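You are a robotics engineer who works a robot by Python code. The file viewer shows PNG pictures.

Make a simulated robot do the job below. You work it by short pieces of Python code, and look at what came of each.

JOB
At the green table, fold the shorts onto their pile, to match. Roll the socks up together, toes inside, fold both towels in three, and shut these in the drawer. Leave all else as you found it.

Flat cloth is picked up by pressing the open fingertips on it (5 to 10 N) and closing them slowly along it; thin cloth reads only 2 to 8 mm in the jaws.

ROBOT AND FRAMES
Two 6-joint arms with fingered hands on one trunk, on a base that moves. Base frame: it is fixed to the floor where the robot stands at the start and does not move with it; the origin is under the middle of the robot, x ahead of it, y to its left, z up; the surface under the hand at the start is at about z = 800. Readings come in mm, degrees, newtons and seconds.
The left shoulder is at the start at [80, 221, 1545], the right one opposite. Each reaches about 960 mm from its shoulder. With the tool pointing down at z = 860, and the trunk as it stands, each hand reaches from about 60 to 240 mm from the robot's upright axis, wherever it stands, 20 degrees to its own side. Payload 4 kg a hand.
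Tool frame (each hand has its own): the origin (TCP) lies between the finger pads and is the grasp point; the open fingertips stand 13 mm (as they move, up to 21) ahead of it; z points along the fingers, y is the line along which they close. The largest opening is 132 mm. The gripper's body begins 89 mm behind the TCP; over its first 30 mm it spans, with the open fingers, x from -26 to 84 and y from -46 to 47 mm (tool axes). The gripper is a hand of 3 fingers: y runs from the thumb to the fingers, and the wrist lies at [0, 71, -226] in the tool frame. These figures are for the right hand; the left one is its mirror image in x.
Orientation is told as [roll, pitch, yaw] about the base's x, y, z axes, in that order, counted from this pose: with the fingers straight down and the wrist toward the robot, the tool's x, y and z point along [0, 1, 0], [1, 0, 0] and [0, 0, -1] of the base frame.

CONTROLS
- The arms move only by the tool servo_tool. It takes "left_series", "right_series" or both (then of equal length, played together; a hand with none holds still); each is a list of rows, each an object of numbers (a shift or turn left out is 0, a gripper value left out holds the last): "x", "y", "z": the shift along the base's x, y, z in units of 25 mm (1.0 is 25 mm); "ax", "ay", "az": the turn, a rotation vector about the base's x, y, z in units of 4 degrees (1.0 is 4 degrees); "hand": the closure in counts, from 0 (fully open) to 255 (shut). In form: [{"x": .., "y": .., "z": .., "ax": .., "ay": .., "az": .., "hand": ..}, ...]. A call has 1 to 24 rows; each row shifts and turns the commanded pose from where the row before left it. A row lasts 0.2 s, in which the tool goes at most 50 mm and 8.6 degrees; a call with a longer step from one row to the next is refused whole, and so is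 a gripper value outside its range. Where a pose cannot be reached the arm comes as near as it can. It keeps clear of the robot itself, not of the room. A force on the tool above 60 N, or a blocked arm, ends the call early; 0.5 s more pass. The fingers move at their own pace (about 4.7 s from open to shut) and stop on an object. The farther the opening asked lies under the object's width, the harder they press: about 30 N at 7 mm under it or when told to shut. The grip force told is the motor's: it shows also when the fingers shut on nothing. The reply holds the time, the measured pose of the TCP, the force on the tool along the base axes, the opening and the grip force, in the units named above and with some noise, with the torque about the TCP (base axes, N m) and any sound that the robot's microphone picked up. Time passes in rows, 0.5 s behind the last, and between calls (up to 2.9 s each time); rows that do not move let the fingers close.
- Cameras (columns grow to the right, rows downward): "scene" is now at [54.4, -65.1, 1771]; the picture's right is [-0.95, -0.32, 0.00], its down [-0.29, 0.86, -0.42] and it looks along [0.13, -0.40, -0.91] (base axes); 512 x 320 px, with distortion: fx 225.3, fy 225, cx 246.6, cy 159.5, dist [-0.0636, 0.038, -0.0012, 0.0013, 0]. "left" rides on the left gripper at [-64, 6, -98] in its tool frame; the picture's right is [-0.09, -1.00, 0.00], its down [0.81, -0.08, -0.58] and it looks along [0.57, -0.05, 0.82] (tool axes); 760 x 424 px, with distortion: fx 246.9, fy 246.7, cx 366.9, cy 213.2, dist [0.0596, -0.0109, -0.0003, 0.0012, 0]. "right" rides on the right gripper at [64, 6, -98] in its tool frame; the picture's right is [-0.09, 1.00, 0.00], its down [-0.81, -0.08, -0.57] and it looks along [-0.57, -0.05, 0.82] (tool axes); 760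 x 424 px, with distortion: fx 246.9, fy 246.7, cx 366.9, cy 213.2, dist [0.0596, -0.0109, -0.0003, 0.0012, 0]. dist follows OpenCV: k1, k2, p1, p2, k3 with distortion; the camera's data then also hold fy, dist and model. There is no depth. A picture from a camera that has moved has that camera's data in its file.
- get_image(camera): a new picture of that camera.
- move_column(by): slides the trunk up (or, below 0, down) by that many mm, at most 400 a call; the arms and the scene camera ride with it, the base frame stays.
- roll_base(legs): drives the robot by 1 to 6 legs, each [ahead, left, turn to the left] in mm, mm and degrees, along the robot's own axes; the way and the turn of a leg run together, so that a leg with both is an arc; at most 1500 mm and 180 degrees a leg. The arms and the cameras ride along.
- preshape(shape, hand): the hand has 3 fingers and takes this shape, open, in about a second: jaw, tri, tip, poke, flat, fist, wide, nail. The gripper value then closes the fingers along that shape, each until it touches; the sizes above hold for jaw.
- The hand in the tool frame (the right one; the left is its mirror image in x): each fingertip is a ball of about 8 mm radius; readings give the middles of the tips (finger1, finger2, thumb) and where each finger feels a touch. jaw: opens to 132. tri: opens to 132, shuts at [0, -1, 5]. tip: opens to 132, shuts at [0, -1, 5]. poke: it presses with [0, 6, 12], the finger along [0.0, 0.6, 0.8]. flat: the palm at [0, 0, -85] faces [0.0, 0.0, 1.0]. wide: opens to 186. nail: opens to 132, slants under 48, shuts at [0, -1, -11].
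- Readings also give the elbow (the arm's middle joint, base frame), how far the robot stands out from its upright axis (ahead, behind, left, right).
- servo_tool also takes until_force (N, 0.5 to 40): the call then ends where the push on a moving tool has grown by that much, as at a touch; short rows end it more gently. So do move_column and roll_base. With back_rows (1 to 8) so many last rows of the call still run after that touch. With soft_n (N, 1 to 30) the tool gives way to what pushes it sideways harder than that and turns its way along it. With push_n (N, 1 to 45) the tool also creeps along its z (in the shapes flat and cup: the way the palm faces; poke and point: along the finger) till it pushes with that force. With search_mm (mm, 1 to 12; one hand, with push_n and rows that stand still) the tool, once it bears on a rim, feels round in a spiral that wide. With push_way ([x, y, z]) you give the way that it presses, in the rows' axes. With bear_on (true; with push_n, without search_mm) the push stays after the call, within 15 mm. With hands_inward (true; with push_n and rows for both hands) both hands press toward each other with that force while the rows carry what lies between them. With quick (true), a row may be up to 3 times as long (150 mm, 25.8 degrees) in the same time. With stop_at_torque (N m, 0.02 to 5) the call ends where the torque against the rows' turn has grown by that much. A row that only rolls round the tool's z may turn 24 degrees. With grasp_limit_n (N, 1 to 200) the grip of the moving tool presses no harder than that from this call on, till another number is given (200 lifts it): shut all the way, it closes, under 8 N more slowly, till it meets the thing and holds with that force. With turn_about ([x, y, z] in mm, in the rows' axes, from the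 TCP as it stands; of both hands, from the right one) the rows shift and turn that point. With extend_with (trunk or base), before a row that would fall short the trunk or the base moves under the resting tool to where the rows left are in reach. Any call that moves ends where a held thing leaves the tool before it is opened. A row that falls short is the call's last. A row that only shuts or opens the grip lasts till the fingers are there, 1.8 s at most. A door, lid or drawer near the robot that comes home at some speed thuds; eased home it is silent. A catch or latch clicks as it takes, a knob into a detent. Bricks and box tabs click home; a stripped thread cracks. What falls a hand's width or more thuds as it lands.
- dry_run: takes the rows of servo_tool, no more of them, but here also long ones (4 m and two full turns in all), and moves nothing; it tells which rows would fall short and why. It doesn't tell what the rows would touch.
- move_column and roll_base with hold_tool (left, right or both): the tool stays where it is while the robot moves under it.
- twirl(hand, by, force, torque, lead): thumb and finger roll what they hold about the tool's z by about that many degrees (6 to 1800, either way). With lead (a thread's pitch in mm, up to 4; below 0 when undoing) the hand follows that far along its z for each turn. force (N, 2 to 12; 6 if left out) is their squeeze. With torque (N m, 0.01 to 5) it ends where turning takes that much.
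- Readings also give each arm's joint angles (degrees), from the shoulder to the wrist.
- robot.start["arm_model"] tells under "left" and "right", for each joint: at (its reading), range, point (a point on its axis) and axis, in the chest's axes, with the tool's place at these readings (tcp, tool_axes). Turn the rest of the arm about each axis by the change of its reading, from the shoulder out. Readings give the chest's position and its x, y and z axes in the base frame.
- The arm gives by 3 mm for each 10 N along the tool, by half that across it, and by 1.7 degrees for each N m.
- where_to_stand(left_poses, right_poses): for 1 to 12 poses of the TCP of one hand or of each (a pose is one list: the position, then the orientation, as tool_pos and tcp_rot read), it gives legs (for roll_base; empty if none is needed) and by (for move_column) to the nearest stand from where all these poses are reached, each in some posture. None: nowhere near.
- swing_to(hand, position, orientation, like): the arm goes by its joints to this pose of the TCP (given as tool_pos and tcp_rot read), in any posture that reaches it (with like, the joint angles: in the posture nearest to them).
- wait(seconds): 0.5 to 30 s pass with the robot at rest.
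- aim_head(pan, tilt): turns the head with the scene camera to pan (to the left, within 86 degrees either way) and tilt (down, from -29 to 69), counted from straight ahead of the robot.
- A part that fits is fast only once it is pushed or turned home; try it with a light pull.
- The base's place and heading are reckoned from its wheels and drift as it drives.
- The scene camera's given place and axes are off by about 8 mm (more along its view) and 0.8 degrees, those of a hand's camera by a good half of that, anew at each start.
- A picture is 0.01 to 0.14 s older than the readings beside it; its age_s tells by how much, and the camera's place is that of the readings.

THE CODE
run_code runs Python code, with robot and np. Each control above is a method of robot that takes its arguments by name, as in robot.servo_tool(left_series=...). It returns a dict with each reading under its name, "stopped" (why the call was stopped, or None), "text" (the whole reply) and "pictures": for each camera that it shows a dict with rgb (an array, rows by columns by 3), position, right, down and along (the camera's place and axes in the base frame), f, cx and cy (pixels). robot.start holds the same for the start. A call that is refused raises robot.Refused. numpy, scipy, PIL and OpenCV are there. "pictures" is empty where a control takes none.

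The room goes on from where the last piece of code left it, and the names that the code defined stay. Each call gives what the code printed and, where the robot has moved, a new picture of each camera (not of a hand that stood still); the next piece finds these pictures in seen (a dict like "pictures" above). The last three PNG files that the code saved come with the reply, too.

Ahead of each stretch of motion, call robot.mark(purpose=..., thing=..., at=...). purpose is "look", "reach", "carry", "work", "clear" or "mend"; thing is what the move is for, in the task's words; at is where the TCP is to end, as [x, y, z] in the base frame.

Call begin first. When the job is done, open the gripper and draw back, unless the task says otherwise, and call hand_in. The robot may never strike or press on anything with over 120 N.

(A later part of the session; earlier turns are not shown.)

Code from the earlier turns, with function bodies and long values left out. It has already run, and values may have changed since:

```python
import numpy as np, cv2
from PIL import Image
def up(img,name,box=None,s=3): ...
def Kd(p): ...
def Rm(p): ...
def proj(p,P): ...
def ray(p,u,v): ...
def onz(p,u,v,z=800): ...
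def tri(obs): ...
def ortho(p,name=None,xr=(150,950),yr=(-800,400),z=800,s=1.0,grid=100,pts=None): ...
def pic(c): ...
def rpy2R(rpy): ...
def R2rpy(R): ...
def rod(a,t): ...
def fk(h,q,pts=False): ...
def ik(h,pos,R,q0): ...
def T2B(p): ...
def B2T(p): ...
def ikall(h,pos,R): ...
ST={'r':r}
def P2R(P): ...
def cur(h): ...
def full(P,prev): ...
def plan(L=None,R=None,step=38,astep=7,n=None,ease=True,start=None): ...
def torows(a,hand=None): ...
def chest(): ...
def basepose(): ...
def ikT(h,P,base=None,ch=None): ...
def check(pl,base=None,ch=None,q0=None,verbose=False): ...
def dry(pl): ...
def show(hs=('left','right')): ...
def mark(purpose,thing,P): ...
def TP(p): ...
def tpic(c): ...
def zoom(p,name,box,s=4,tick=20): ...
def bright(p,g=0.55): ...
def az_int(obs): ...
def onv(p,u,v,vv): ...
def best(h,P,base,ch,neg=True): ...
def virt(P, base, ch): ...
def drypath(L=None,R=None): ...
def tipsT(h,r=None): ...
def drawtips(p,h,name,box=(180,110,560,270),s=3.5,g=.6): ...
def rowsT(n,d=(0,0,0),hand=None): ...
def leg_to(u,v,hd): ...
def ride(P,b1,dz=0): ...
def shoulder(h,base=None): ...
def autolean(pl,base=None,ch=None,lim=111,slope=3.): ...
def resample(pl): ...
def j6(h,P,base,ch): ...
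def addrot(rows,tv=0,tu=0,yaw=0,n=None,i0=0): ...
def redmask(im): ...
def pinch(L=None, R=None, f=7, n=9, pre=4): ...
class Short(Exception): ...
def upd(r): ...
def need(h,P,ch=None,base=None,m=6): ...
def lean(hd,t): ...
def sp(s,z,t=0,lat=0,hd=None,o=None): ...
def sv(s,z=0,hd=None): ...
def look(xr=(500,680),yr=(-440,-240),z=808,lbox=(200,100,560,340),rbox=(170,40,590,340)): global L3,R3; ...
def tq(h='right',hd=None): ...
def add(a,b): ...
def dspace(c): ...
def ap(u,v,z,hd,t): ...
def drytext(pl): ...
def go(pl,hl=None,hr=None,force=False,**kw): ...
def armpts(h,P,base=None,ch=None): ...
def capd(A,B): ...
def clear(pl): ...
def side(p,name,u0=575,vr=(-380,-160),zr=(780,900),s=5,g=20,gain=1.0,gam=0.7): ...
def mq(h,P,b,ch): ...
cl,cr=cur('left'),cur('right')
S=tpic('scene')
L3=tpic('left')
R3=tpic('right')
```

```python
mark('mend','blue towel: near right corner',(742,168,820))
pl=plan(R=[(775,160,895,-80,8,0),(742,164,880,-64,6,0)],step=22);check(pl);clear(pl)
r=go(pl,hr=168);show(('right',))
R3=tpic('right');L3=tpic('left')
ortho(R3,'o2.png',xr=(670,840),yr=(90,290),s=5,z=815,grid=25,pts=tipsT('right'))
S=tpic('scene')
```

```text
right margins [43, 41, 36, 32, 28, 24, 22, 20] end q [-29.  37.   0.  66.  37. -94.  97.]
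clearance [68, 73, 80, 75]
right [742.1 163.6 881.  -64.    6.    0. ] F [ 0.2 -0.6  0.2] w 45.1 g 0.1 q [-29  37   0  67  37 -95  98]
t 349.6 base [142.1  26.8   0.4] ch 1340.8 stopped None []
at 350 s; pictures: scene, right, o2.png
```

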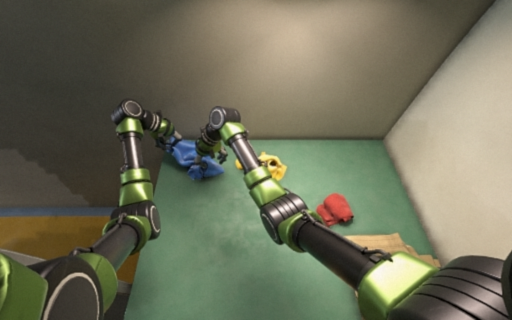

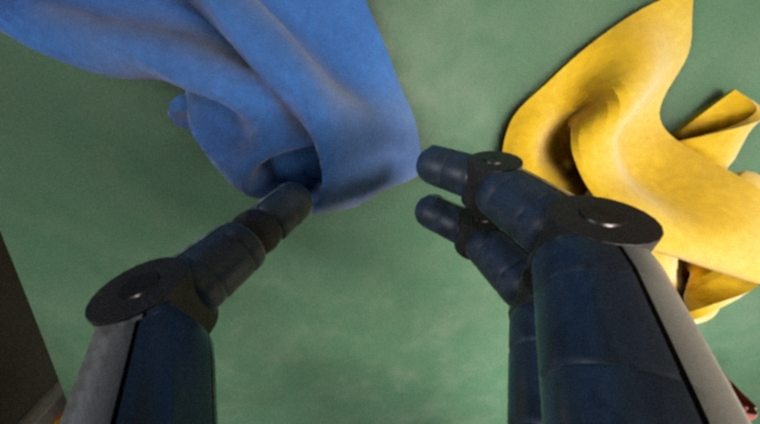

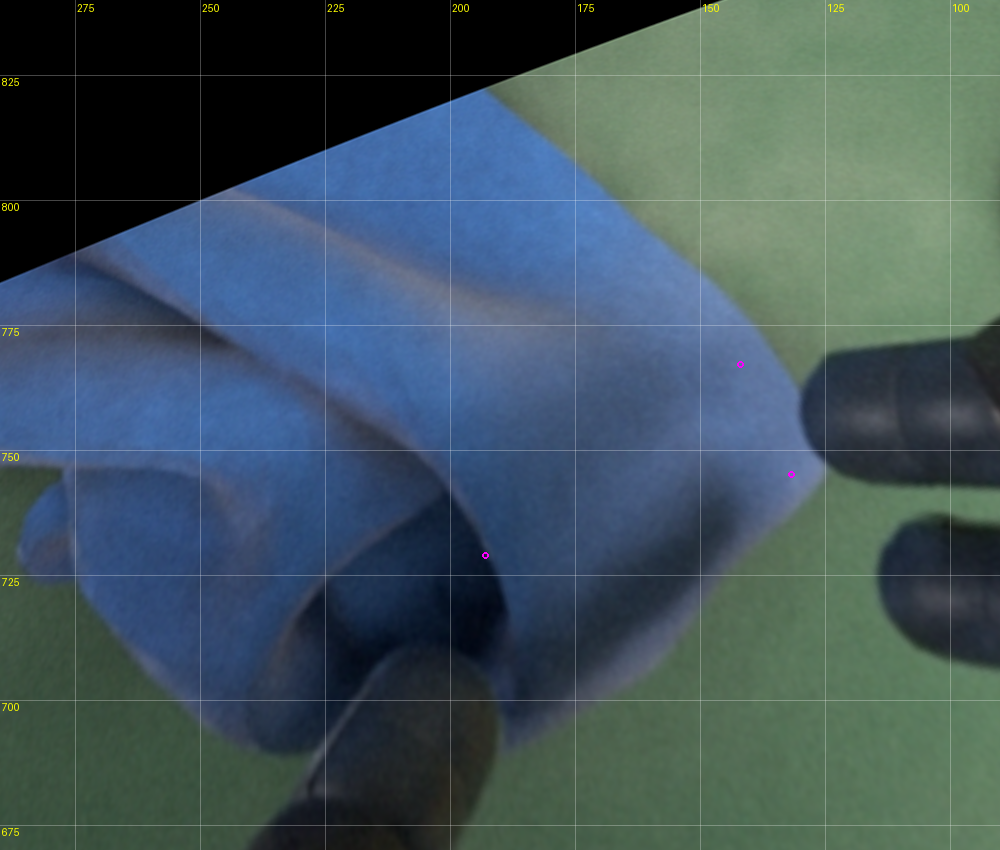

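```python
r=go(plan(R=[(745,162,850,-64,1,3),(745,162,826,-64,-2,5)],step=14),hr=176)
r=pinch(R=(176,(0,0,0)),f=9,n=9,pre=4);show(('right',))
c=cur('right')
r=go(plan(R=[(c[0]-2,c[1]-3,832,-66,0,3),(725,140,860,-70,4,0)],step=14));show()
L3=tpic('left');R3=tpic('right');S=tpic('scene')
ortho(L3,'o1.png',xr=(640,940),yr=(60,420),s=2.8,z=825,grid=50)
```

```text
>> left_mean force: [0.18, 0.28, -0.65]
  >> right_mean force: [0.13, 0.17, 6.86]
right [746.  163.4 821.  -64.1  -1.7   5.2] F [ 0.1 -1.3  8.9] w 18.9 g 30.1 q [-26  42   0  47  45 -88  89]
t 355.2 base [142.1  26.8   0.4] ch 1340.9 stopped None []
left [814.5 338.2 893.3 102.3   9.9   0. ] F [-0.   0.4 -0.5] w 12.2 g 30.2 q [  16   31    0   79   44 -100   94]
right [ 7.235e+02  1.399e+02  8.562e+02 -6.990e+01  3.900e+00 -3.000e-01] F [ 0.2  0.4 -0.9] w 14.7 g 29.9 q [-28  32   0  72  38 -93 102]
t 357.0 base [142.1  26.8   0.4] ch 1340.8 stopped None []
at 357 s; pictures: scene, right, o1.png
```

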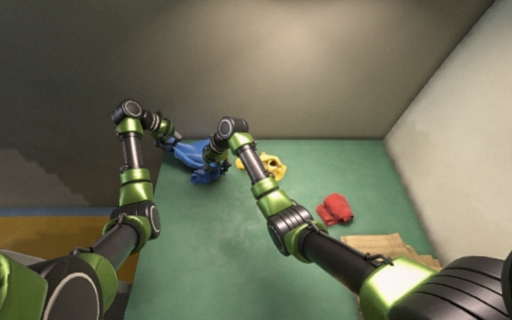

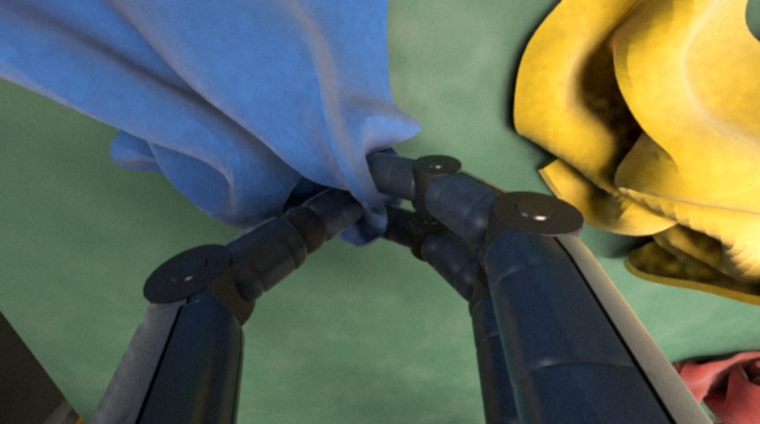

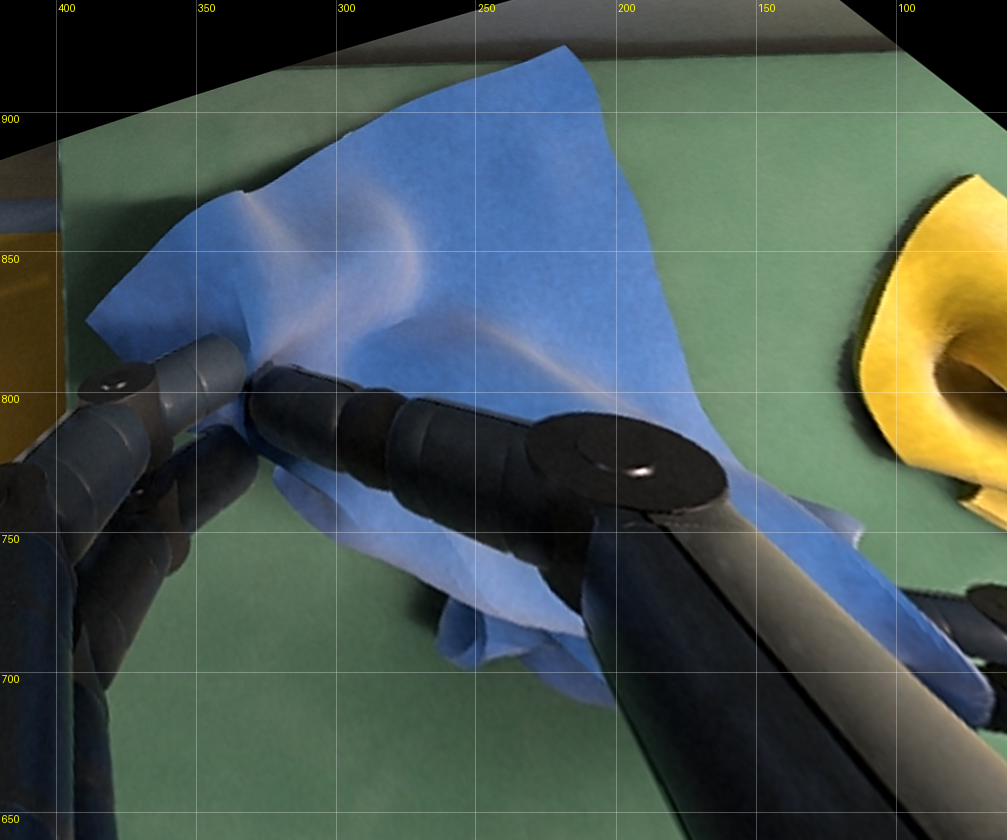

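```python
mark('work','blue towel: spread',(640,120,930))
pl=plan(L=[(770,345,940,100,14,0)],R=[(640,128,935,-76,8,0)],step=14);check(pl)
r=go(pl);show()
L3=tpic('left');R3=tpic('right');S=tpic('scene')
ortho(S,'o1.png',xr=(560,940),yr=(60,420),s=2.4,z=840,grid=50)
```

```text
left margins [15, 15, 14, 13, 12, 11, 10, 9, 8, 8, 7] end q [  19.   25.    0.   95.   47. -107.   96.]
right margins [22, 21, 20, 19, 18, 17, 17, 16, 15, 14, 14] end q [ -32.   20.    0.  103.   34. -101.  119.]
left [7.695e+02 3.446e+02 9.399e+02 1.000e+02 1.400e+01 2.000e-01] F [-0.6 -0.1 -0.8] w 12.2 g 30.0 q [  19   25    0   96   47 -108   96]
right [640.5 127.3 934.6 -75.7   7.5  -0. ] F [ 1.1  0.2 -0.8] w 13.1 g 29.7 q [ -32   21    0  103   34 -101  119]
t 359.6 base [142.1  26.8   0.4] ch 1340.8 stopped None []
at 360 s; pictures: scene, right, left, o1.png
```

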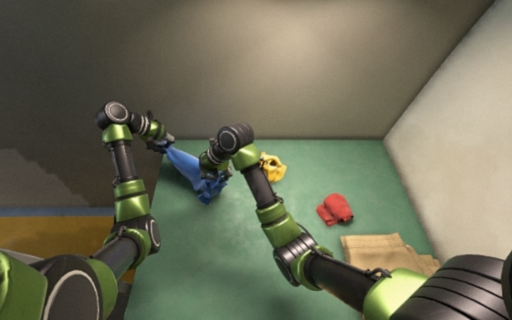

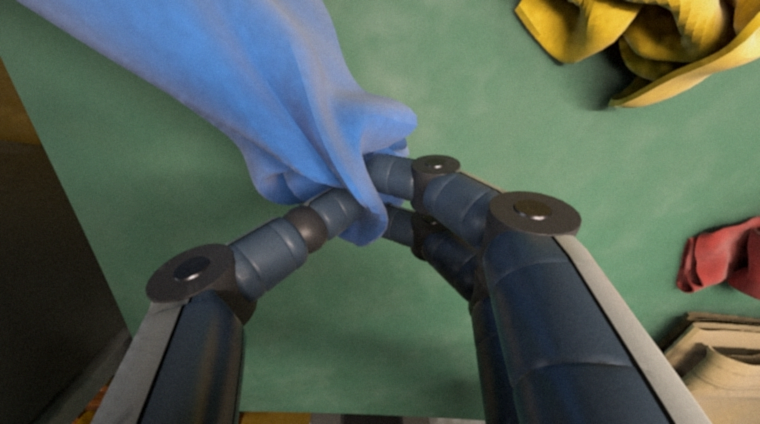

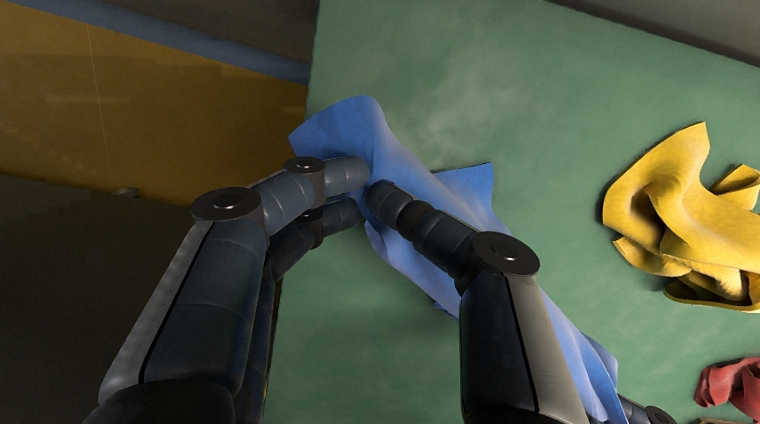

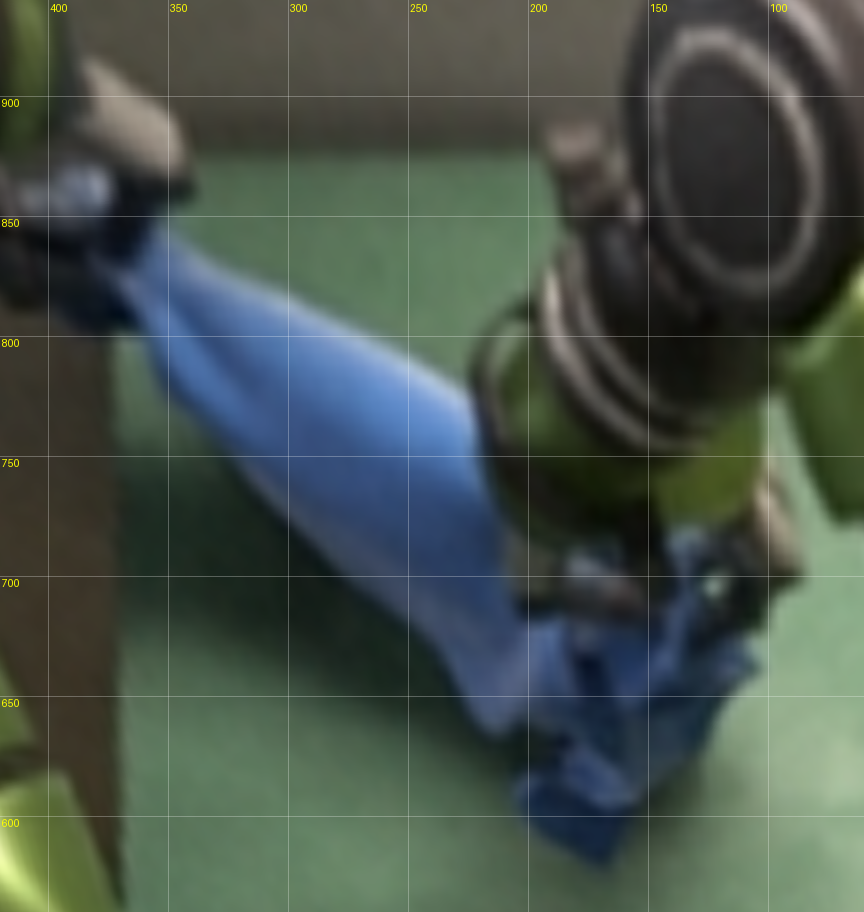

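```python
def bz(p,name,box,s,gam=0.6):
    q=dict(p);q['rgb']=(np.clip((p['rgb']/255.)**gam,0,1)*255).astype(np.uint8);zoom(q,name,box,s)
bz(S,'a.png',(135,115,255,215),9);bz(R3,'b.png',(180,40,480,280),3.5);bz(L3,'c.png',(340,120,660,424),3)
```

```text
at 360 s; pictures: a.png, b.png, c.png
```

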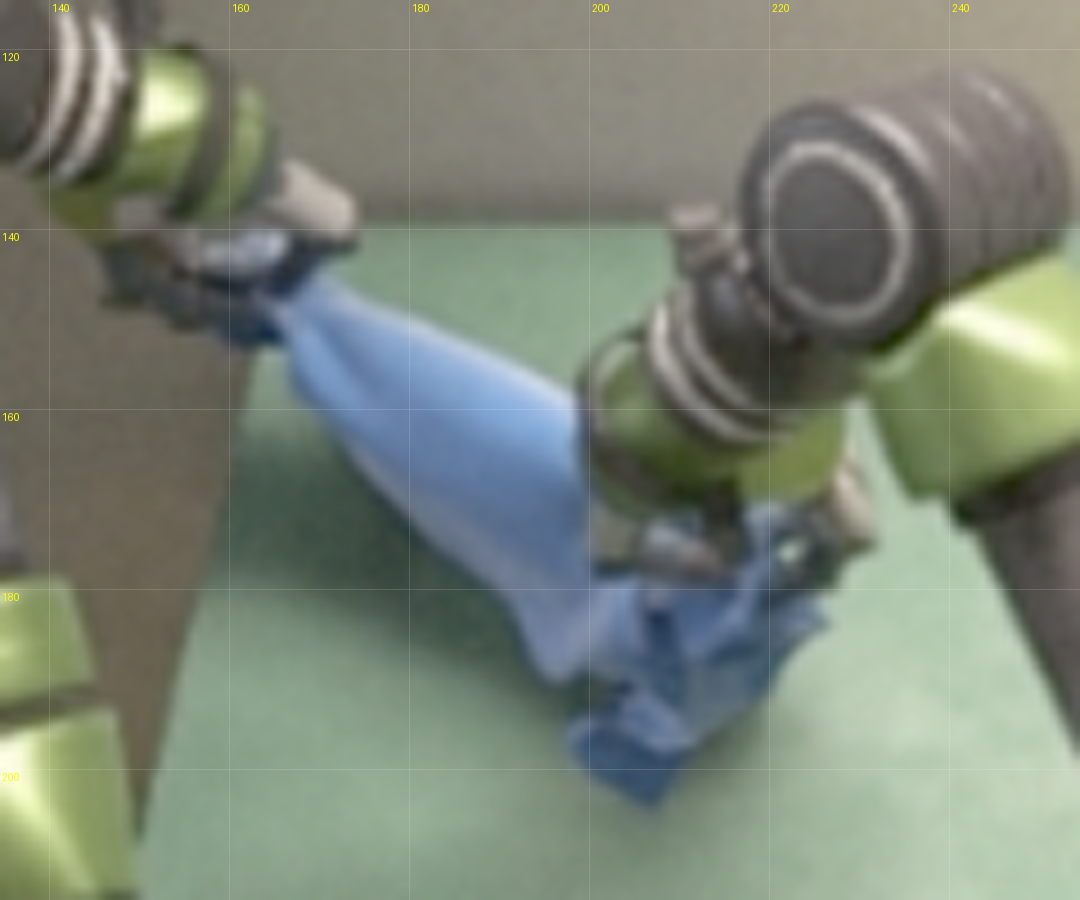

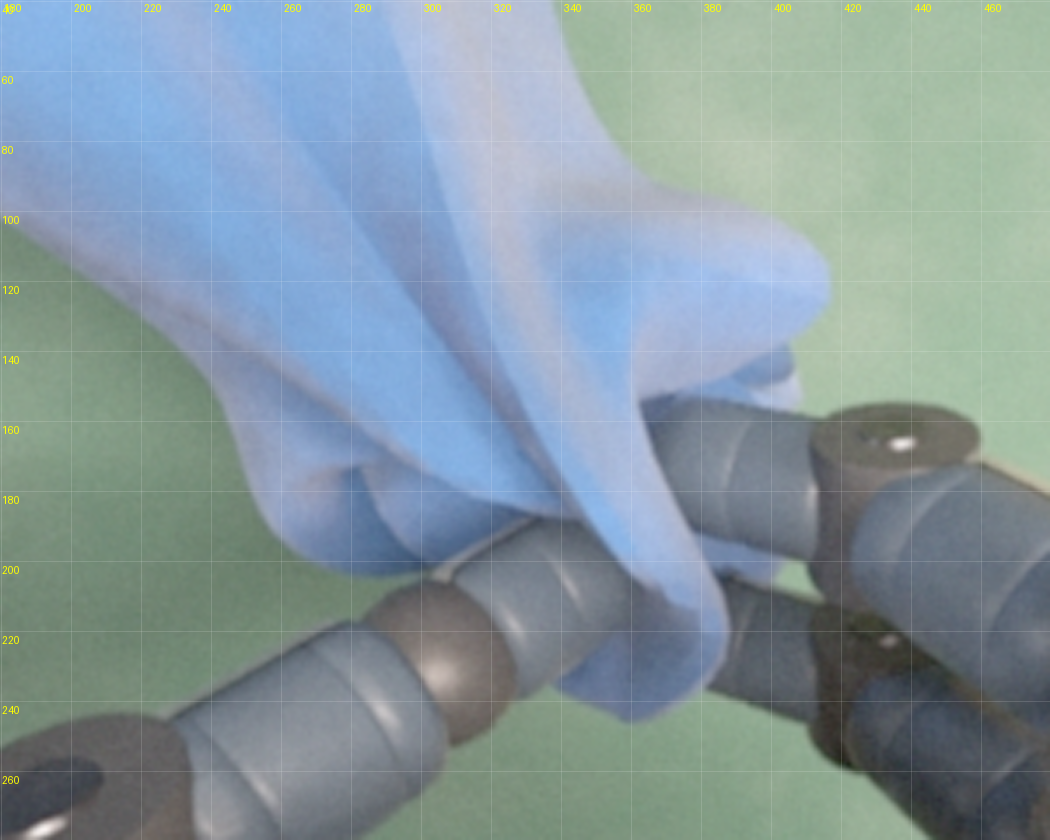

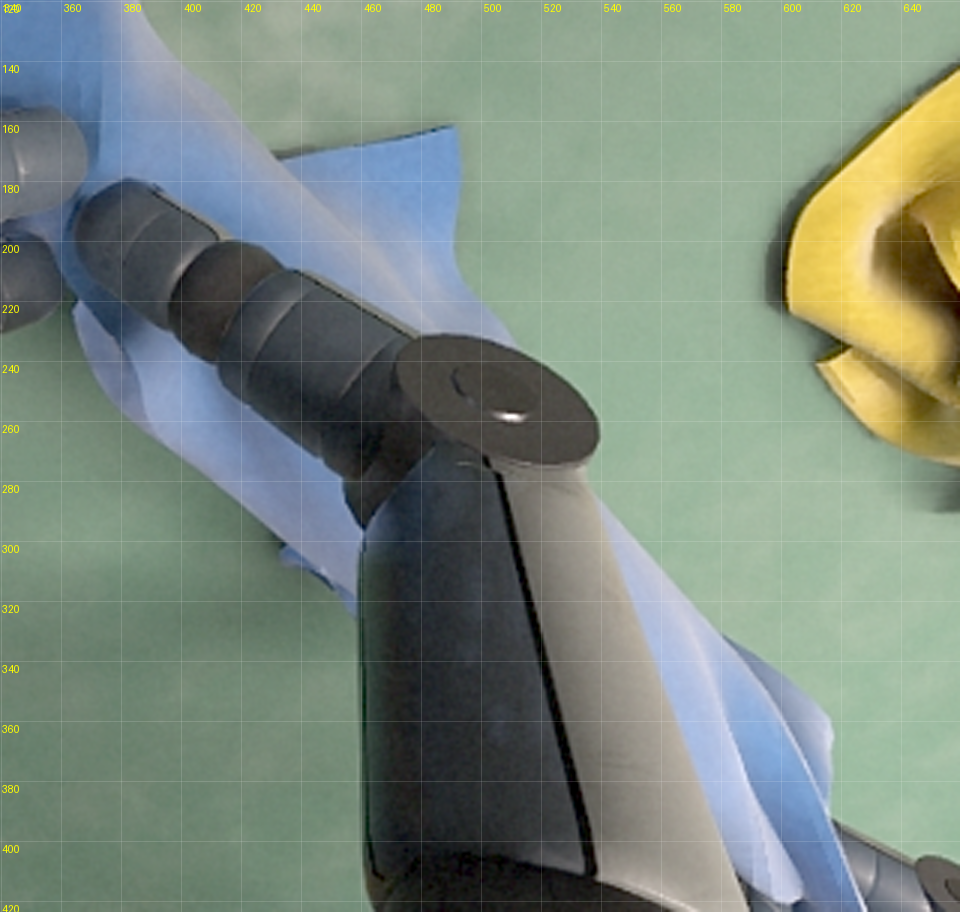

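```python
mark('mend','blue towel: bring the far right corner into reach',(500,115,850))
pl=plan(L=[(625,325,845,100,4,0)],R=[(500,115,850,-80,3,0)],step=22);check(pl)
r=go(pl);show()
L3=tpic('left');R3=tpic('right');S=tpic('scene')
ortho(S,'o1.png',xr=(420,860),yr=(-20,420),s=2.2,z=808,grid=50)
```

```text
left margins [7, 7, 6, 6, 5, 4, 4, 4, 3, 3, 3] end q [  21.    5.    0.  108.   44. -111.   95.]
right margins [13, 14, 14, 15, 17, 18, 19, 21, 22, 24, 25] end q [-41.  -0.   0. 115.  32. -90. 127.]
left [ 6.250e+02  3.245e+02  8.457e+02  1.001e+02  4.200e+00 -1.000e-01] F [ 0.7  0.1 -0.3] w 12.2 g 30.2 q [  21    5    0  108   44 -112   95]
right [ 4.996e+02  1.148e+02  8.511e+02 -8.030e+01  3.300e+00  1.000e-01] F [ 0.3  0.3 -0.4] w 13.1 g 29.8 q [-41   0   0 116  31 -90 128]
t 362.7 base [142.1  26.8   0.4] ch 1340.8 stopped None []
at 363 s; pictures: scene, right, left, o1.png
```

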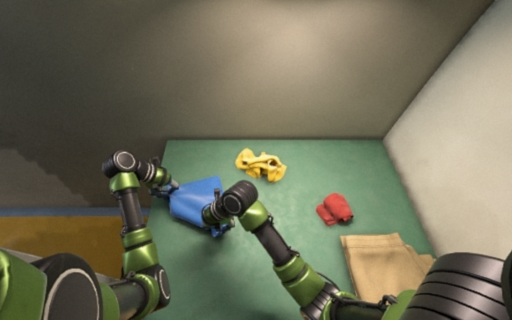

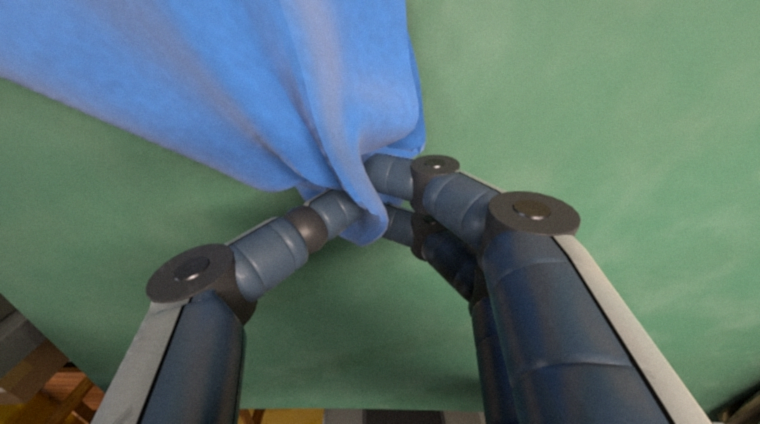

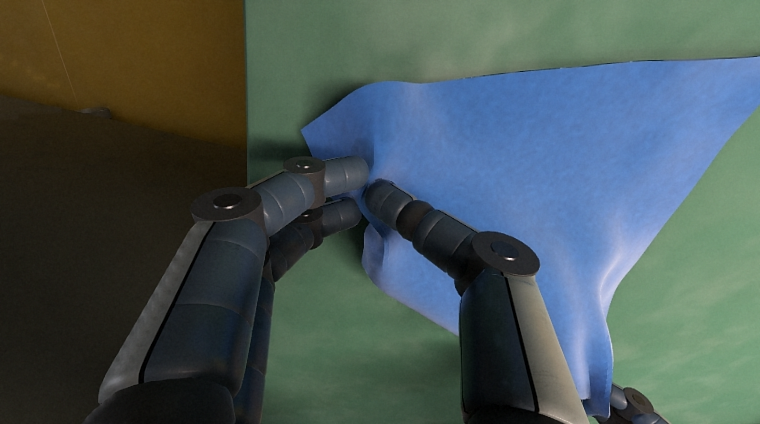

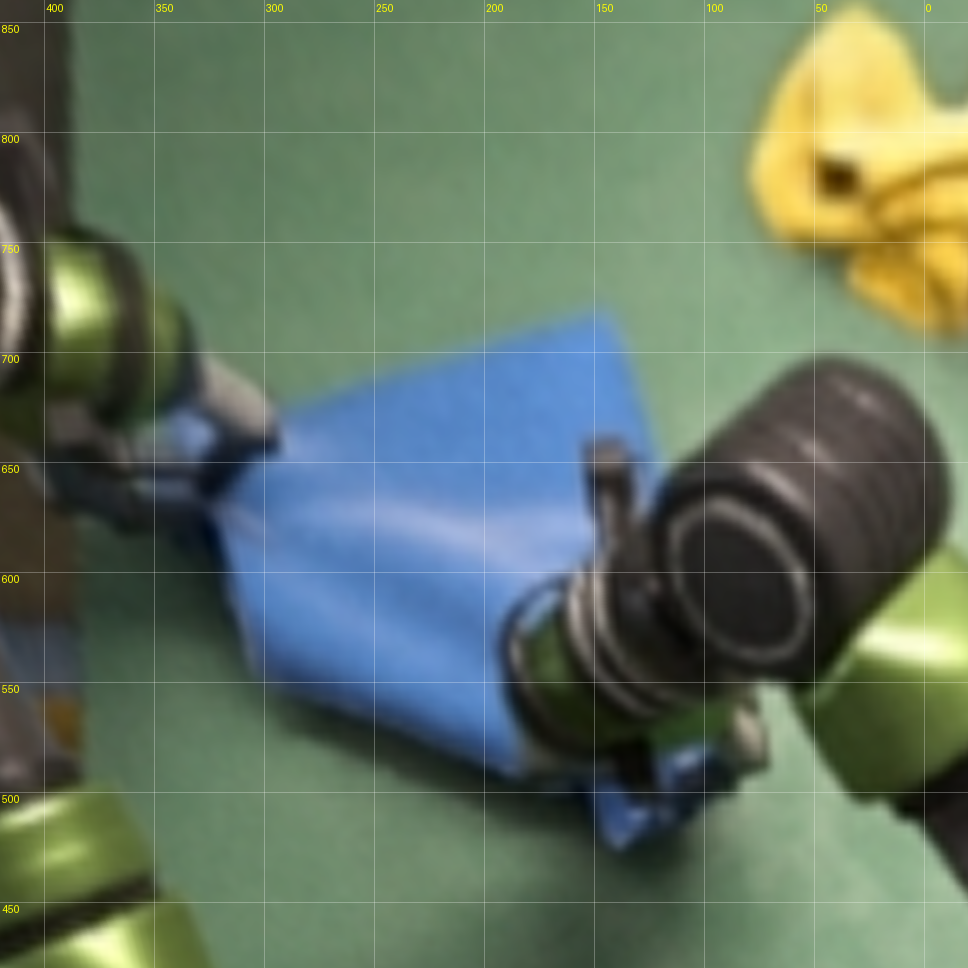

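```python
mark('reach','blue towel: far right corner',(686,174,820))
r=upd(robot.servo_tool(right_series=rowsT(4,(0,0,-6),hand=158)))
pl=plan(R=[(505,112,885,-80,4,0),(600,145,895,-78,4,0),(686,174,865,-75,2,0)],step=28);check(pl);clear(pl)
r=go(pl,hr=158);show()
L3=tpic('left');R3=tpic('right');S=tpic('scene')
ortho(R3,'o2.png',xr=(590,770),yr=(90,290),s=5,z=806,grid=25,pts=tipsT('right'))
ortho(S,'o1.png',xr=(420,860),yr=(-20,420),s=2.2,z=808,grid=50)
```

```text
right margins [26, 24, 20, 19, 18, 18, 19, 20, 22, 23, 24] end q [-32.  30.   0.  76.  37. -90. 112.]
clearance [123, 129, 112, 80, 66, 63]
left [ 6.247e+02  3.247e+02  8.458e+02  1.001e+02  4.200e+00 -1.000e-01] F [ 0.7  0.4 -0.5] w 12.2 g 29.6 q [  21    5    0  108   44 -112   95]
right [686.  174.2 864.3 -75.    2.1   0. ] F [ 0.1 -0.1  0.2] w 50.9 g 0.0 q [-32  29   0  77  37 -90 112]
t 366.3 base [142.1  26.8   0.4] ch 1340.8 stopped None []
at 366 s; pictures: scene, right, o2.png, o1.png
```

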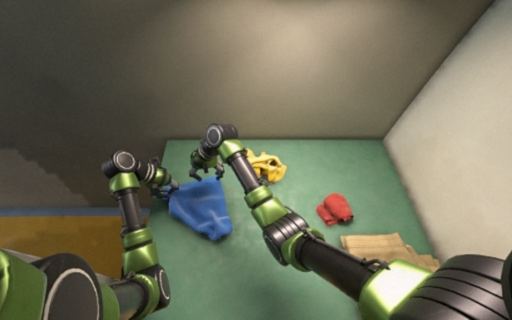

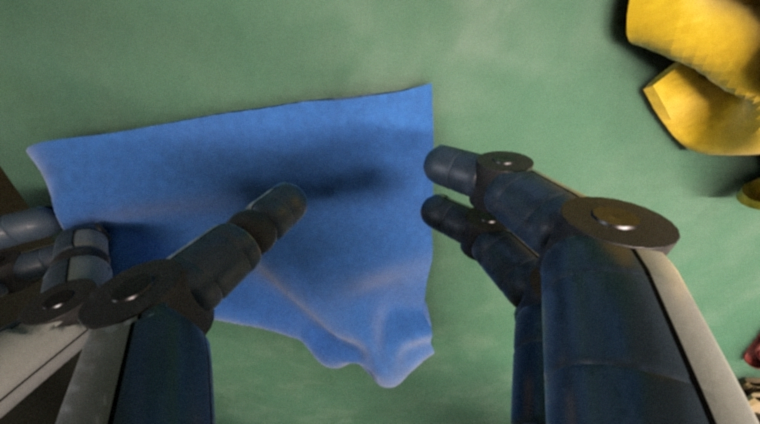

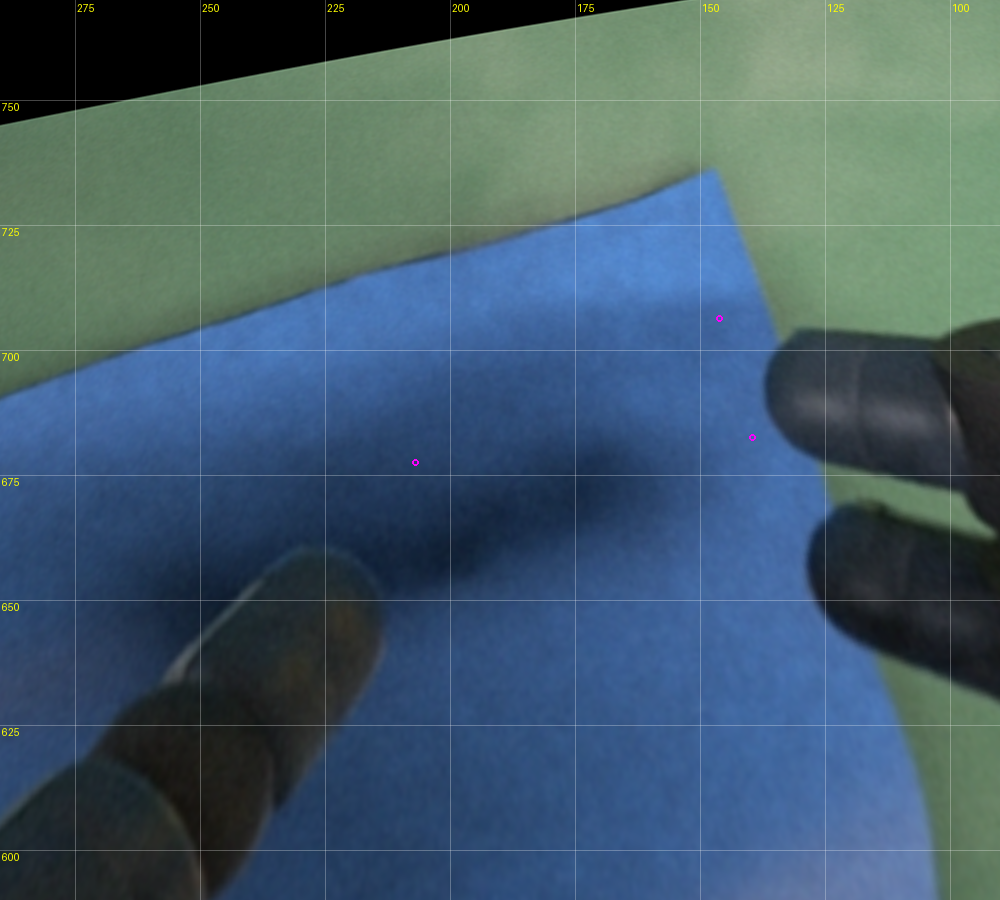

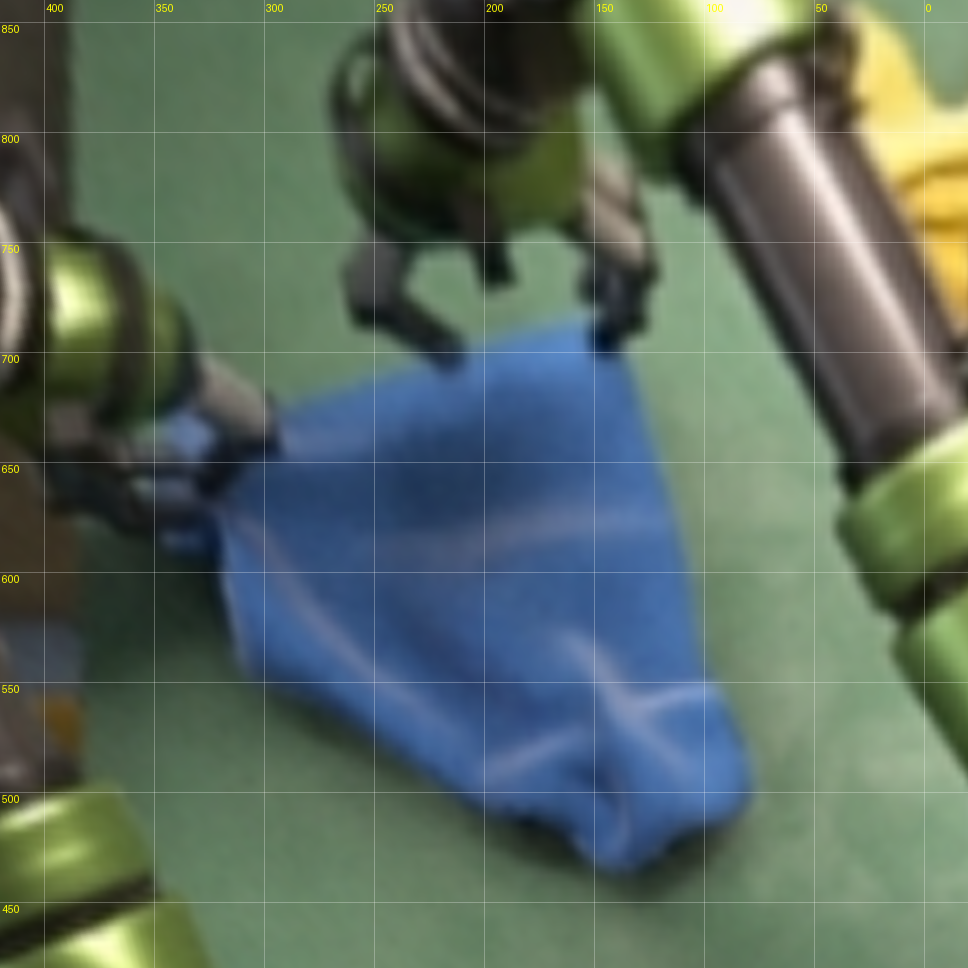

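```python
r=go(plan(R=[(685,171,822,-73,0,0)],step=16),hr=160)
e=np.array([np.cos(np.radians(107)),np.sin(np.radians(107)),0])
r=pinch(R=(160,e*19),f=9,n=10,pre=4);show(('right',))
c=cur('right');print(np.linalg.norm(c[:2]-cur('left')[:2]))
mark('carry','blue towel',(650,150,1230))
pl=plan(L=[(628,322,852,100,6,0),(650,290,900,92,14,0)],R=[(c[0]-3,c[1]-2,835,-75,2,0),(655,145,900,-88,14,0)],step=16);check(pl)
r=go(pl);show()
L3=tpic('left');R3=tpic('right');S=tpic('scene')
```

```text
>> left_mean force: [0.72, 0.39, -0.32]
  >> right_mean force: [-1.02, -2.5, 9.37]
right [ 6.805e+02  1.890e+02  8.127e+02 -7.310e+01  2.000e-01  2.000e-01] F [-0.1 -2.7  9.2] w 7.0 g 29.8 q [-33  31   0  66  38 -84 107]
t 371.9 base [142.1  26.8   0.4] ch 1340.9 stopped None []
146.45221063541513
left margins [3, 3, 4, 4, 4, 4, 3, 3, 2] end q [  16.    6.    0.  116.   47. -112.   92.]
right margins [31, 30, 29, 29, 28, 28, 29, 29, 30] end q [-35.  17.   0. 101.  26. -84. 124.]
  >> stopped in row 7 (right hand): the held thing left the tool; the commanded pose is now the measured one
STOPPED stopped in row 7 (right hand): the held thing left the tool; the commanded pose is now the measured one
left [ 6.447e+02  2.998e+02  8.865e+02  9.450e+01  1.220e+01 -1.000e-01] F [-0.1  0.5 -0.3] w 11.5 g 30.1 q [  18    5    0  114   47 -112   92]
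right [660.2 158.4 883.8 -84.6  10.7   0. ] F [-0.7 -0.  -0.3] w 0.0 g 2.6 q [-35  19   0  95  28 -85 121]
t 373.8 base [142.1  26.8   0.4] ch 1340.8 stopped stopped in row 7 (right hand): the held thing left the tool; the commanded pose is now the measured one []
at 374 s; pictures: scene, right, left
```

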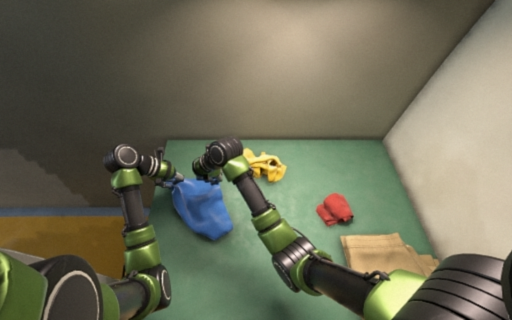

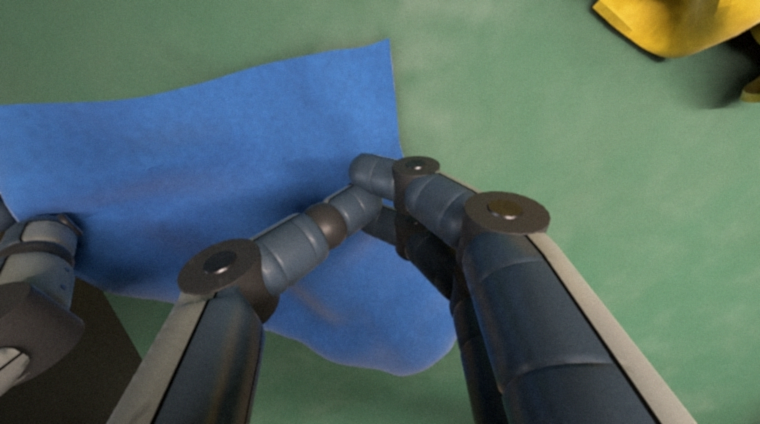

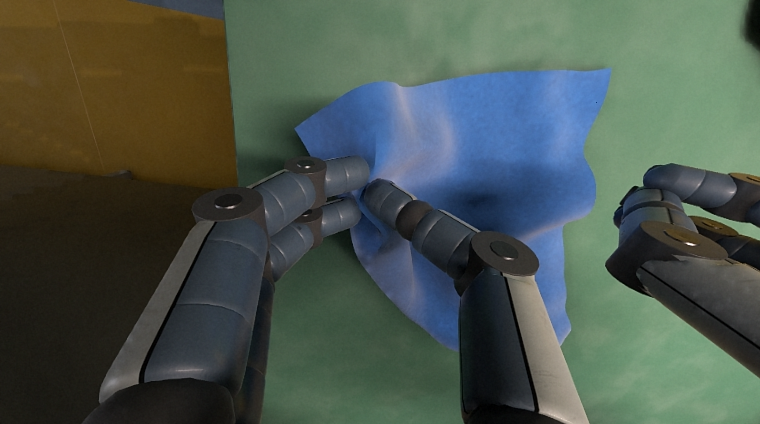

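```python
print(ST['r']['text'])
ortho(R3,'o2.png',xr=(590,770),yr=(110,310),s=5,z=806,grid=25,pts=tipsT('right'))
ortho(L3,'o1.png',xr=(590,770),yr=(110,310),s=5,z=806,grid=25)
```

```text
clock: 373.8
left_tool_pos: [705.6, 87.1, 886.5]
left_tcp_rot: [-12.2, 1.1, 76.5]
left_ft_force: [0.1, 0.5, -0.3]
left_ft_torque: [-0.04, 0.05, -0.06]
left_gripper_width: 11.5
left_gripper_force: 30.1
left_shape: jaw
left_fingertips: [[-11.7, 7.2, 3.3], [12.2, 8.9, 3.4], [0.3, -9.3, 1.8]]
left_joint angles: [18.2, 5.2, 0.0, 114.5, 46.7, -111.6, 92.5]
left_elbow: [358.0, 167.0, 971.0]
right_tool_pos: [676.9, -52.2, 883.8]
right_tcp_rot: [10.7, -1.0, -102.6]
right_ft_force: [-0.7, 0.2, -0.3]
right_ft_torque: [-0.02, -0.13, -0.02]
right_gripper_width: 0.0
right_gripper_force: 2.6
right_shape: jaw
right_fingertips: [[12.3, 3.1, 3.7], [-12.0, 3.5, 5.1], [0.2, -0.9, 0.4]]
right_joint angles: [-35.0, 19.4, 0.0, 95.2, 28.3, -85.2, 121.3]
right_elbow: [307.0, -207.0, 1000.0]
left joints allow a turn about the tool's z of: [0.0, -80.0]
right joints allow a turn about the tool's z of: [50.0, -50.0]
trunk travel left (down, up): [-593.0, 247.0]
robot x, y, heading: [143.5, -18.2, -17.5]
stands out: [580.0, 290.0, 400.0, 320.0]
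chest position: [147.5, -20.7, 1340.8]
chest axes: [[0.9541, -0.2995, -0.0023], [0.2995, 0.9541, -0.001], [0.0025, 0.0003, 1.0]]
head pan, tilt: [0.0, 55.1]
stopped in row 7 (right hand): the held thing left the tool; the commanded pose is now the measured one
at 374 s; pictures: o2.png, o1.png
```

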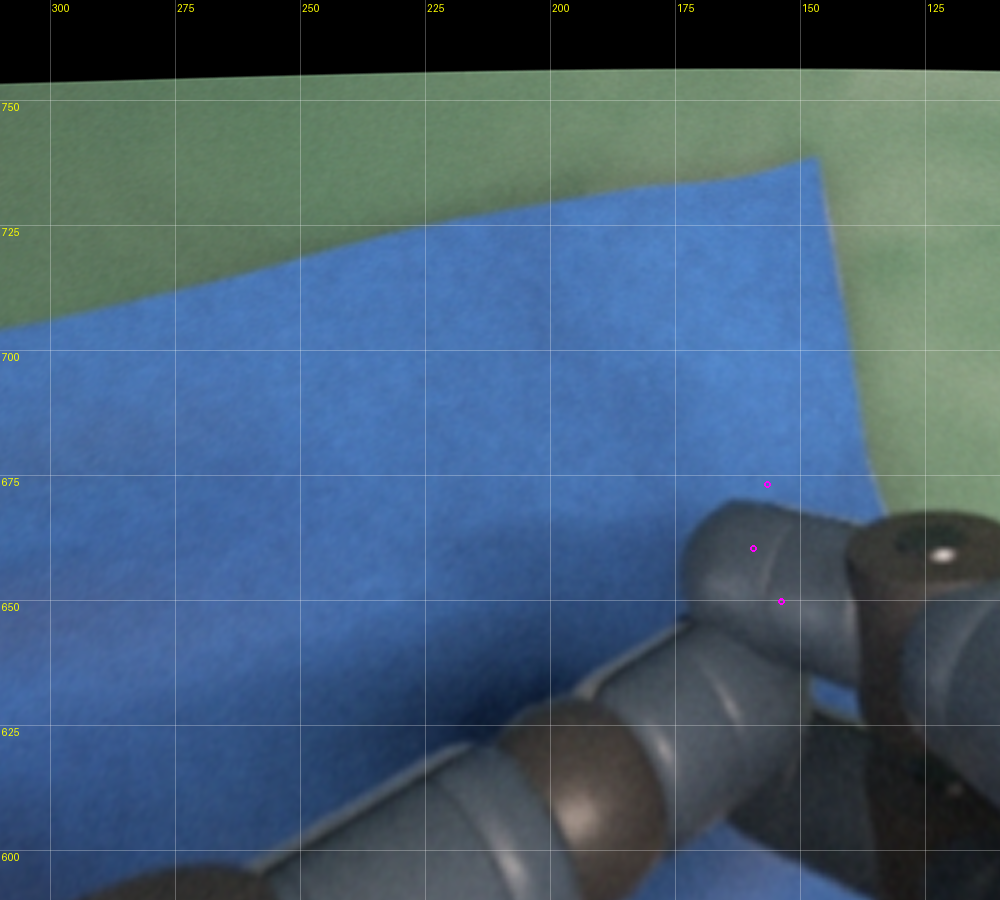

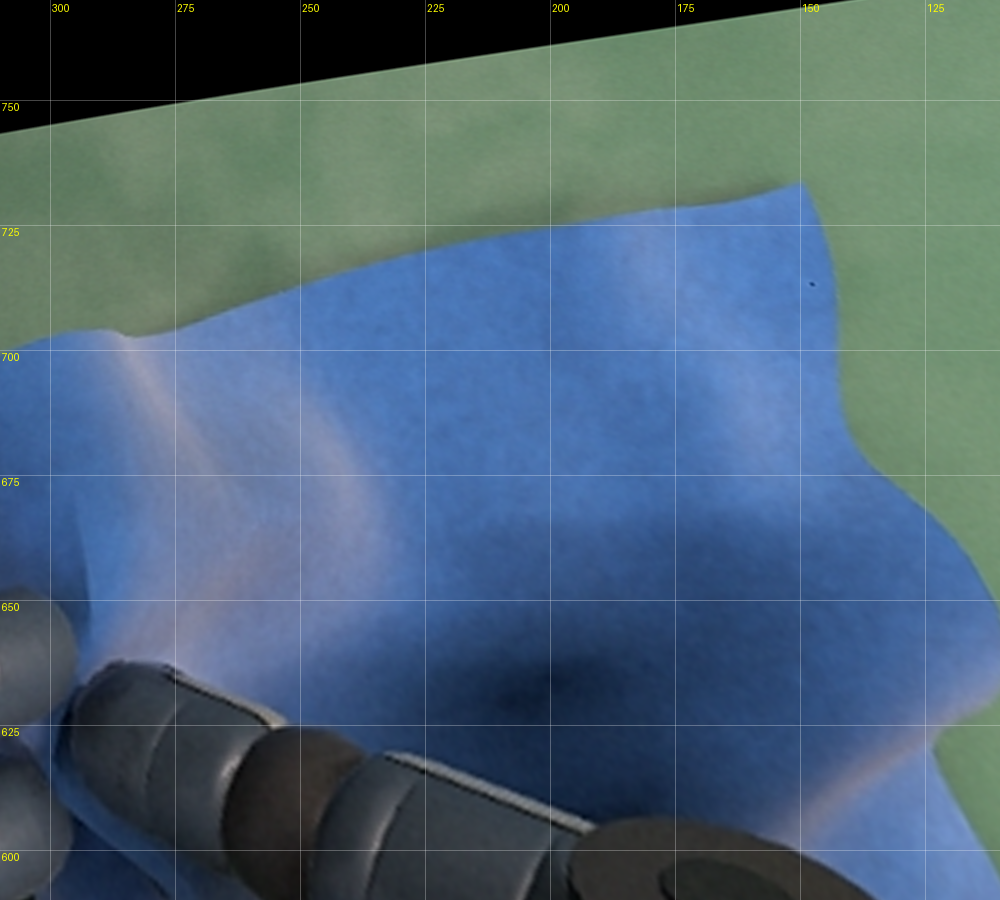

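```python
mark('mend','blue towel: far right corner',(708,188,820))
pl=plan(L=[(638,310,875,97,10,0),(634,316,865,98,8,0)],R=[(700,180,862,-81,4,-2),(708,188,822,-80,0.5,-3)],step=13);check(pl);clear(pl)
r=go(pl,hr=150)
r=upd(robot.servo_tool(right_series=rowsT(5,hand=150),push_n=9));show(('right',))
print(B2T(r['right_ft_torque']),tq('right',100),np.round(tipsT('right'),1),[l for l in r['text'].split('\n') if 'touch' in l or 'feel' in l])
R3=tpic('right');L3=tpic('left')
ortho(R3,'o2.png',xr=(640,770),yr=(110,280),s=6,z=806,grid=25,pts=tipsT('right'))
```

```text
left margins [3, 3, 3, 3, 3, 3, 3, 3, 3, 3] end q [  20.    5.    0.  111.   46. -111.   94.]
right margins [29, 29, 29, 28, 29, 29, 30, 31, 33, 34] end q [-33.  35.   0.  61.  34. -81. 112.]
clearance [39, 38, 44, 47, 44]
  >> left_mean force: [0.33, 0.39, -0.19]
  >> right_mean force: [-0.57, 0.37, 5.03]
right [ 7.084e+02  1.889e+02  8.167e+02 -7.990e+01  5.000e-01 -2.100e+00] F [-1.2 -0.1 10. ] w 54.4 g 0.1 q [-33  35   0  60  35 -80 112]
t 377.3 base [142.1  26.8   0.4] ch 1341.0 stopped None []
[0.2734793  0.16189216 0.08      ] 0.3 [[726.7 156.  812.9]
 [702.5 151.8 812.9]
 [702.6 224.2 811. ]] []
at 377 s; pictures: scene, right, left, o2.png
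```

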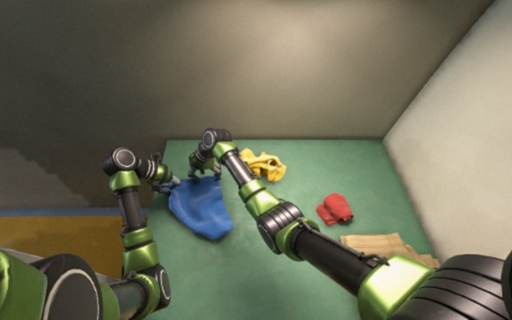

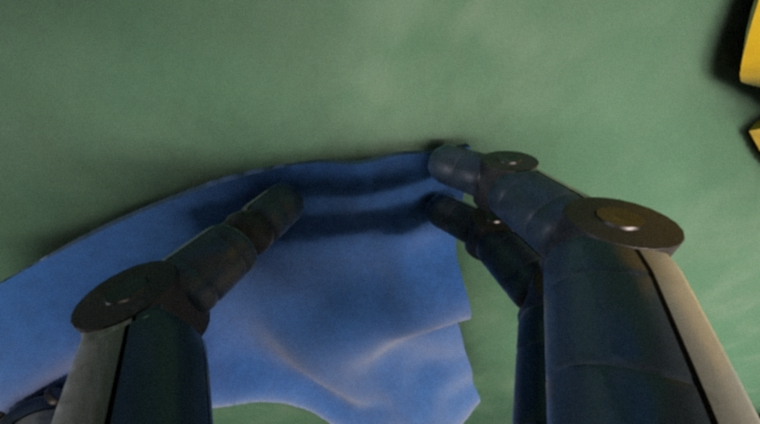

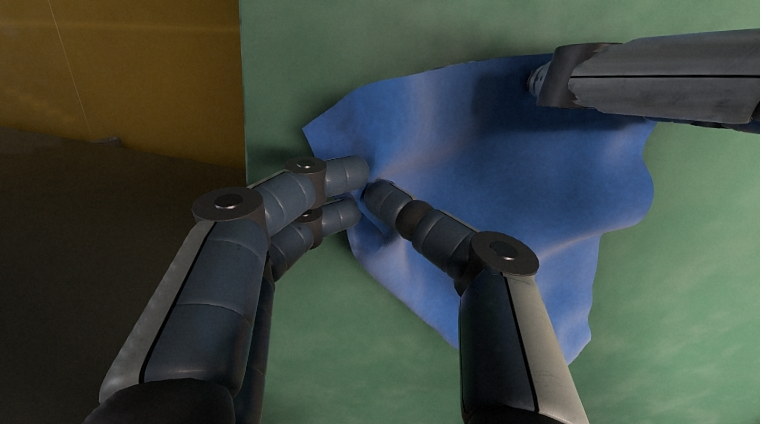

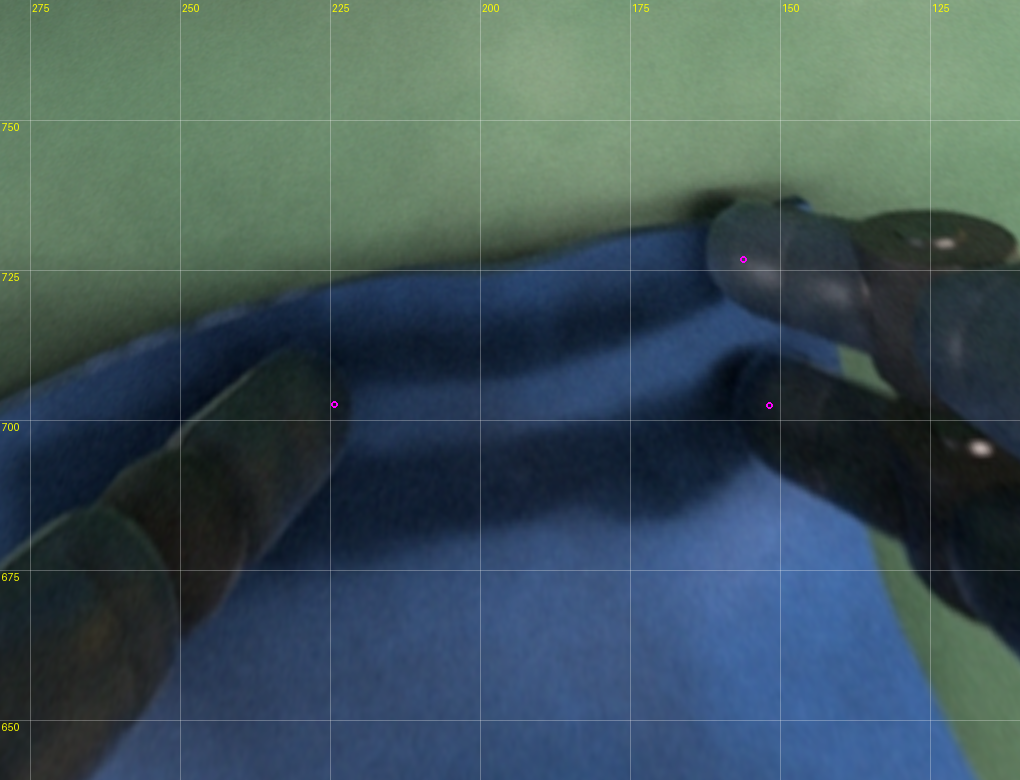

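```python
e=np.array([np.cos(np.radians(100)),np.sin(np.radians(100)),0])
rows=addrot(rowsT(2,hand=150),tv=1.3,tu=-0.2)+rowsT(9,e*12,(150,205))+rowsT(1,hand=205)
r=upd(robot.servo_tool(right_series=rows,push_n=9));show(('right',))
print(B2T(r['right_ft_torque']),tq('right',100),np.round(tipsT('right'),1))
R3=tpic('right');bz(R3,'a.png',(220,90,520,290),3.5)
```

```text
right [ 7.067e+02  2.001e+02  8.143e+02 -7.980e+01  5.000e-01 -1.400e+00] F [-0.7 -0.1  8.5] w 16.6 g 3.2 q [-34  35   0  59  35 -78 111]
t 380.4 base [142.1  26.8   0.4] ch 1340.9 stopped None []
[-0.04757972 -0.01536783  0.01      ] -0.05 [[720.5 189.7 811.2]
 [697.4 185.3 811.3]
 [704.9 210.7 812.9]]
at 381 s; pictures: scene, right, a.png
```

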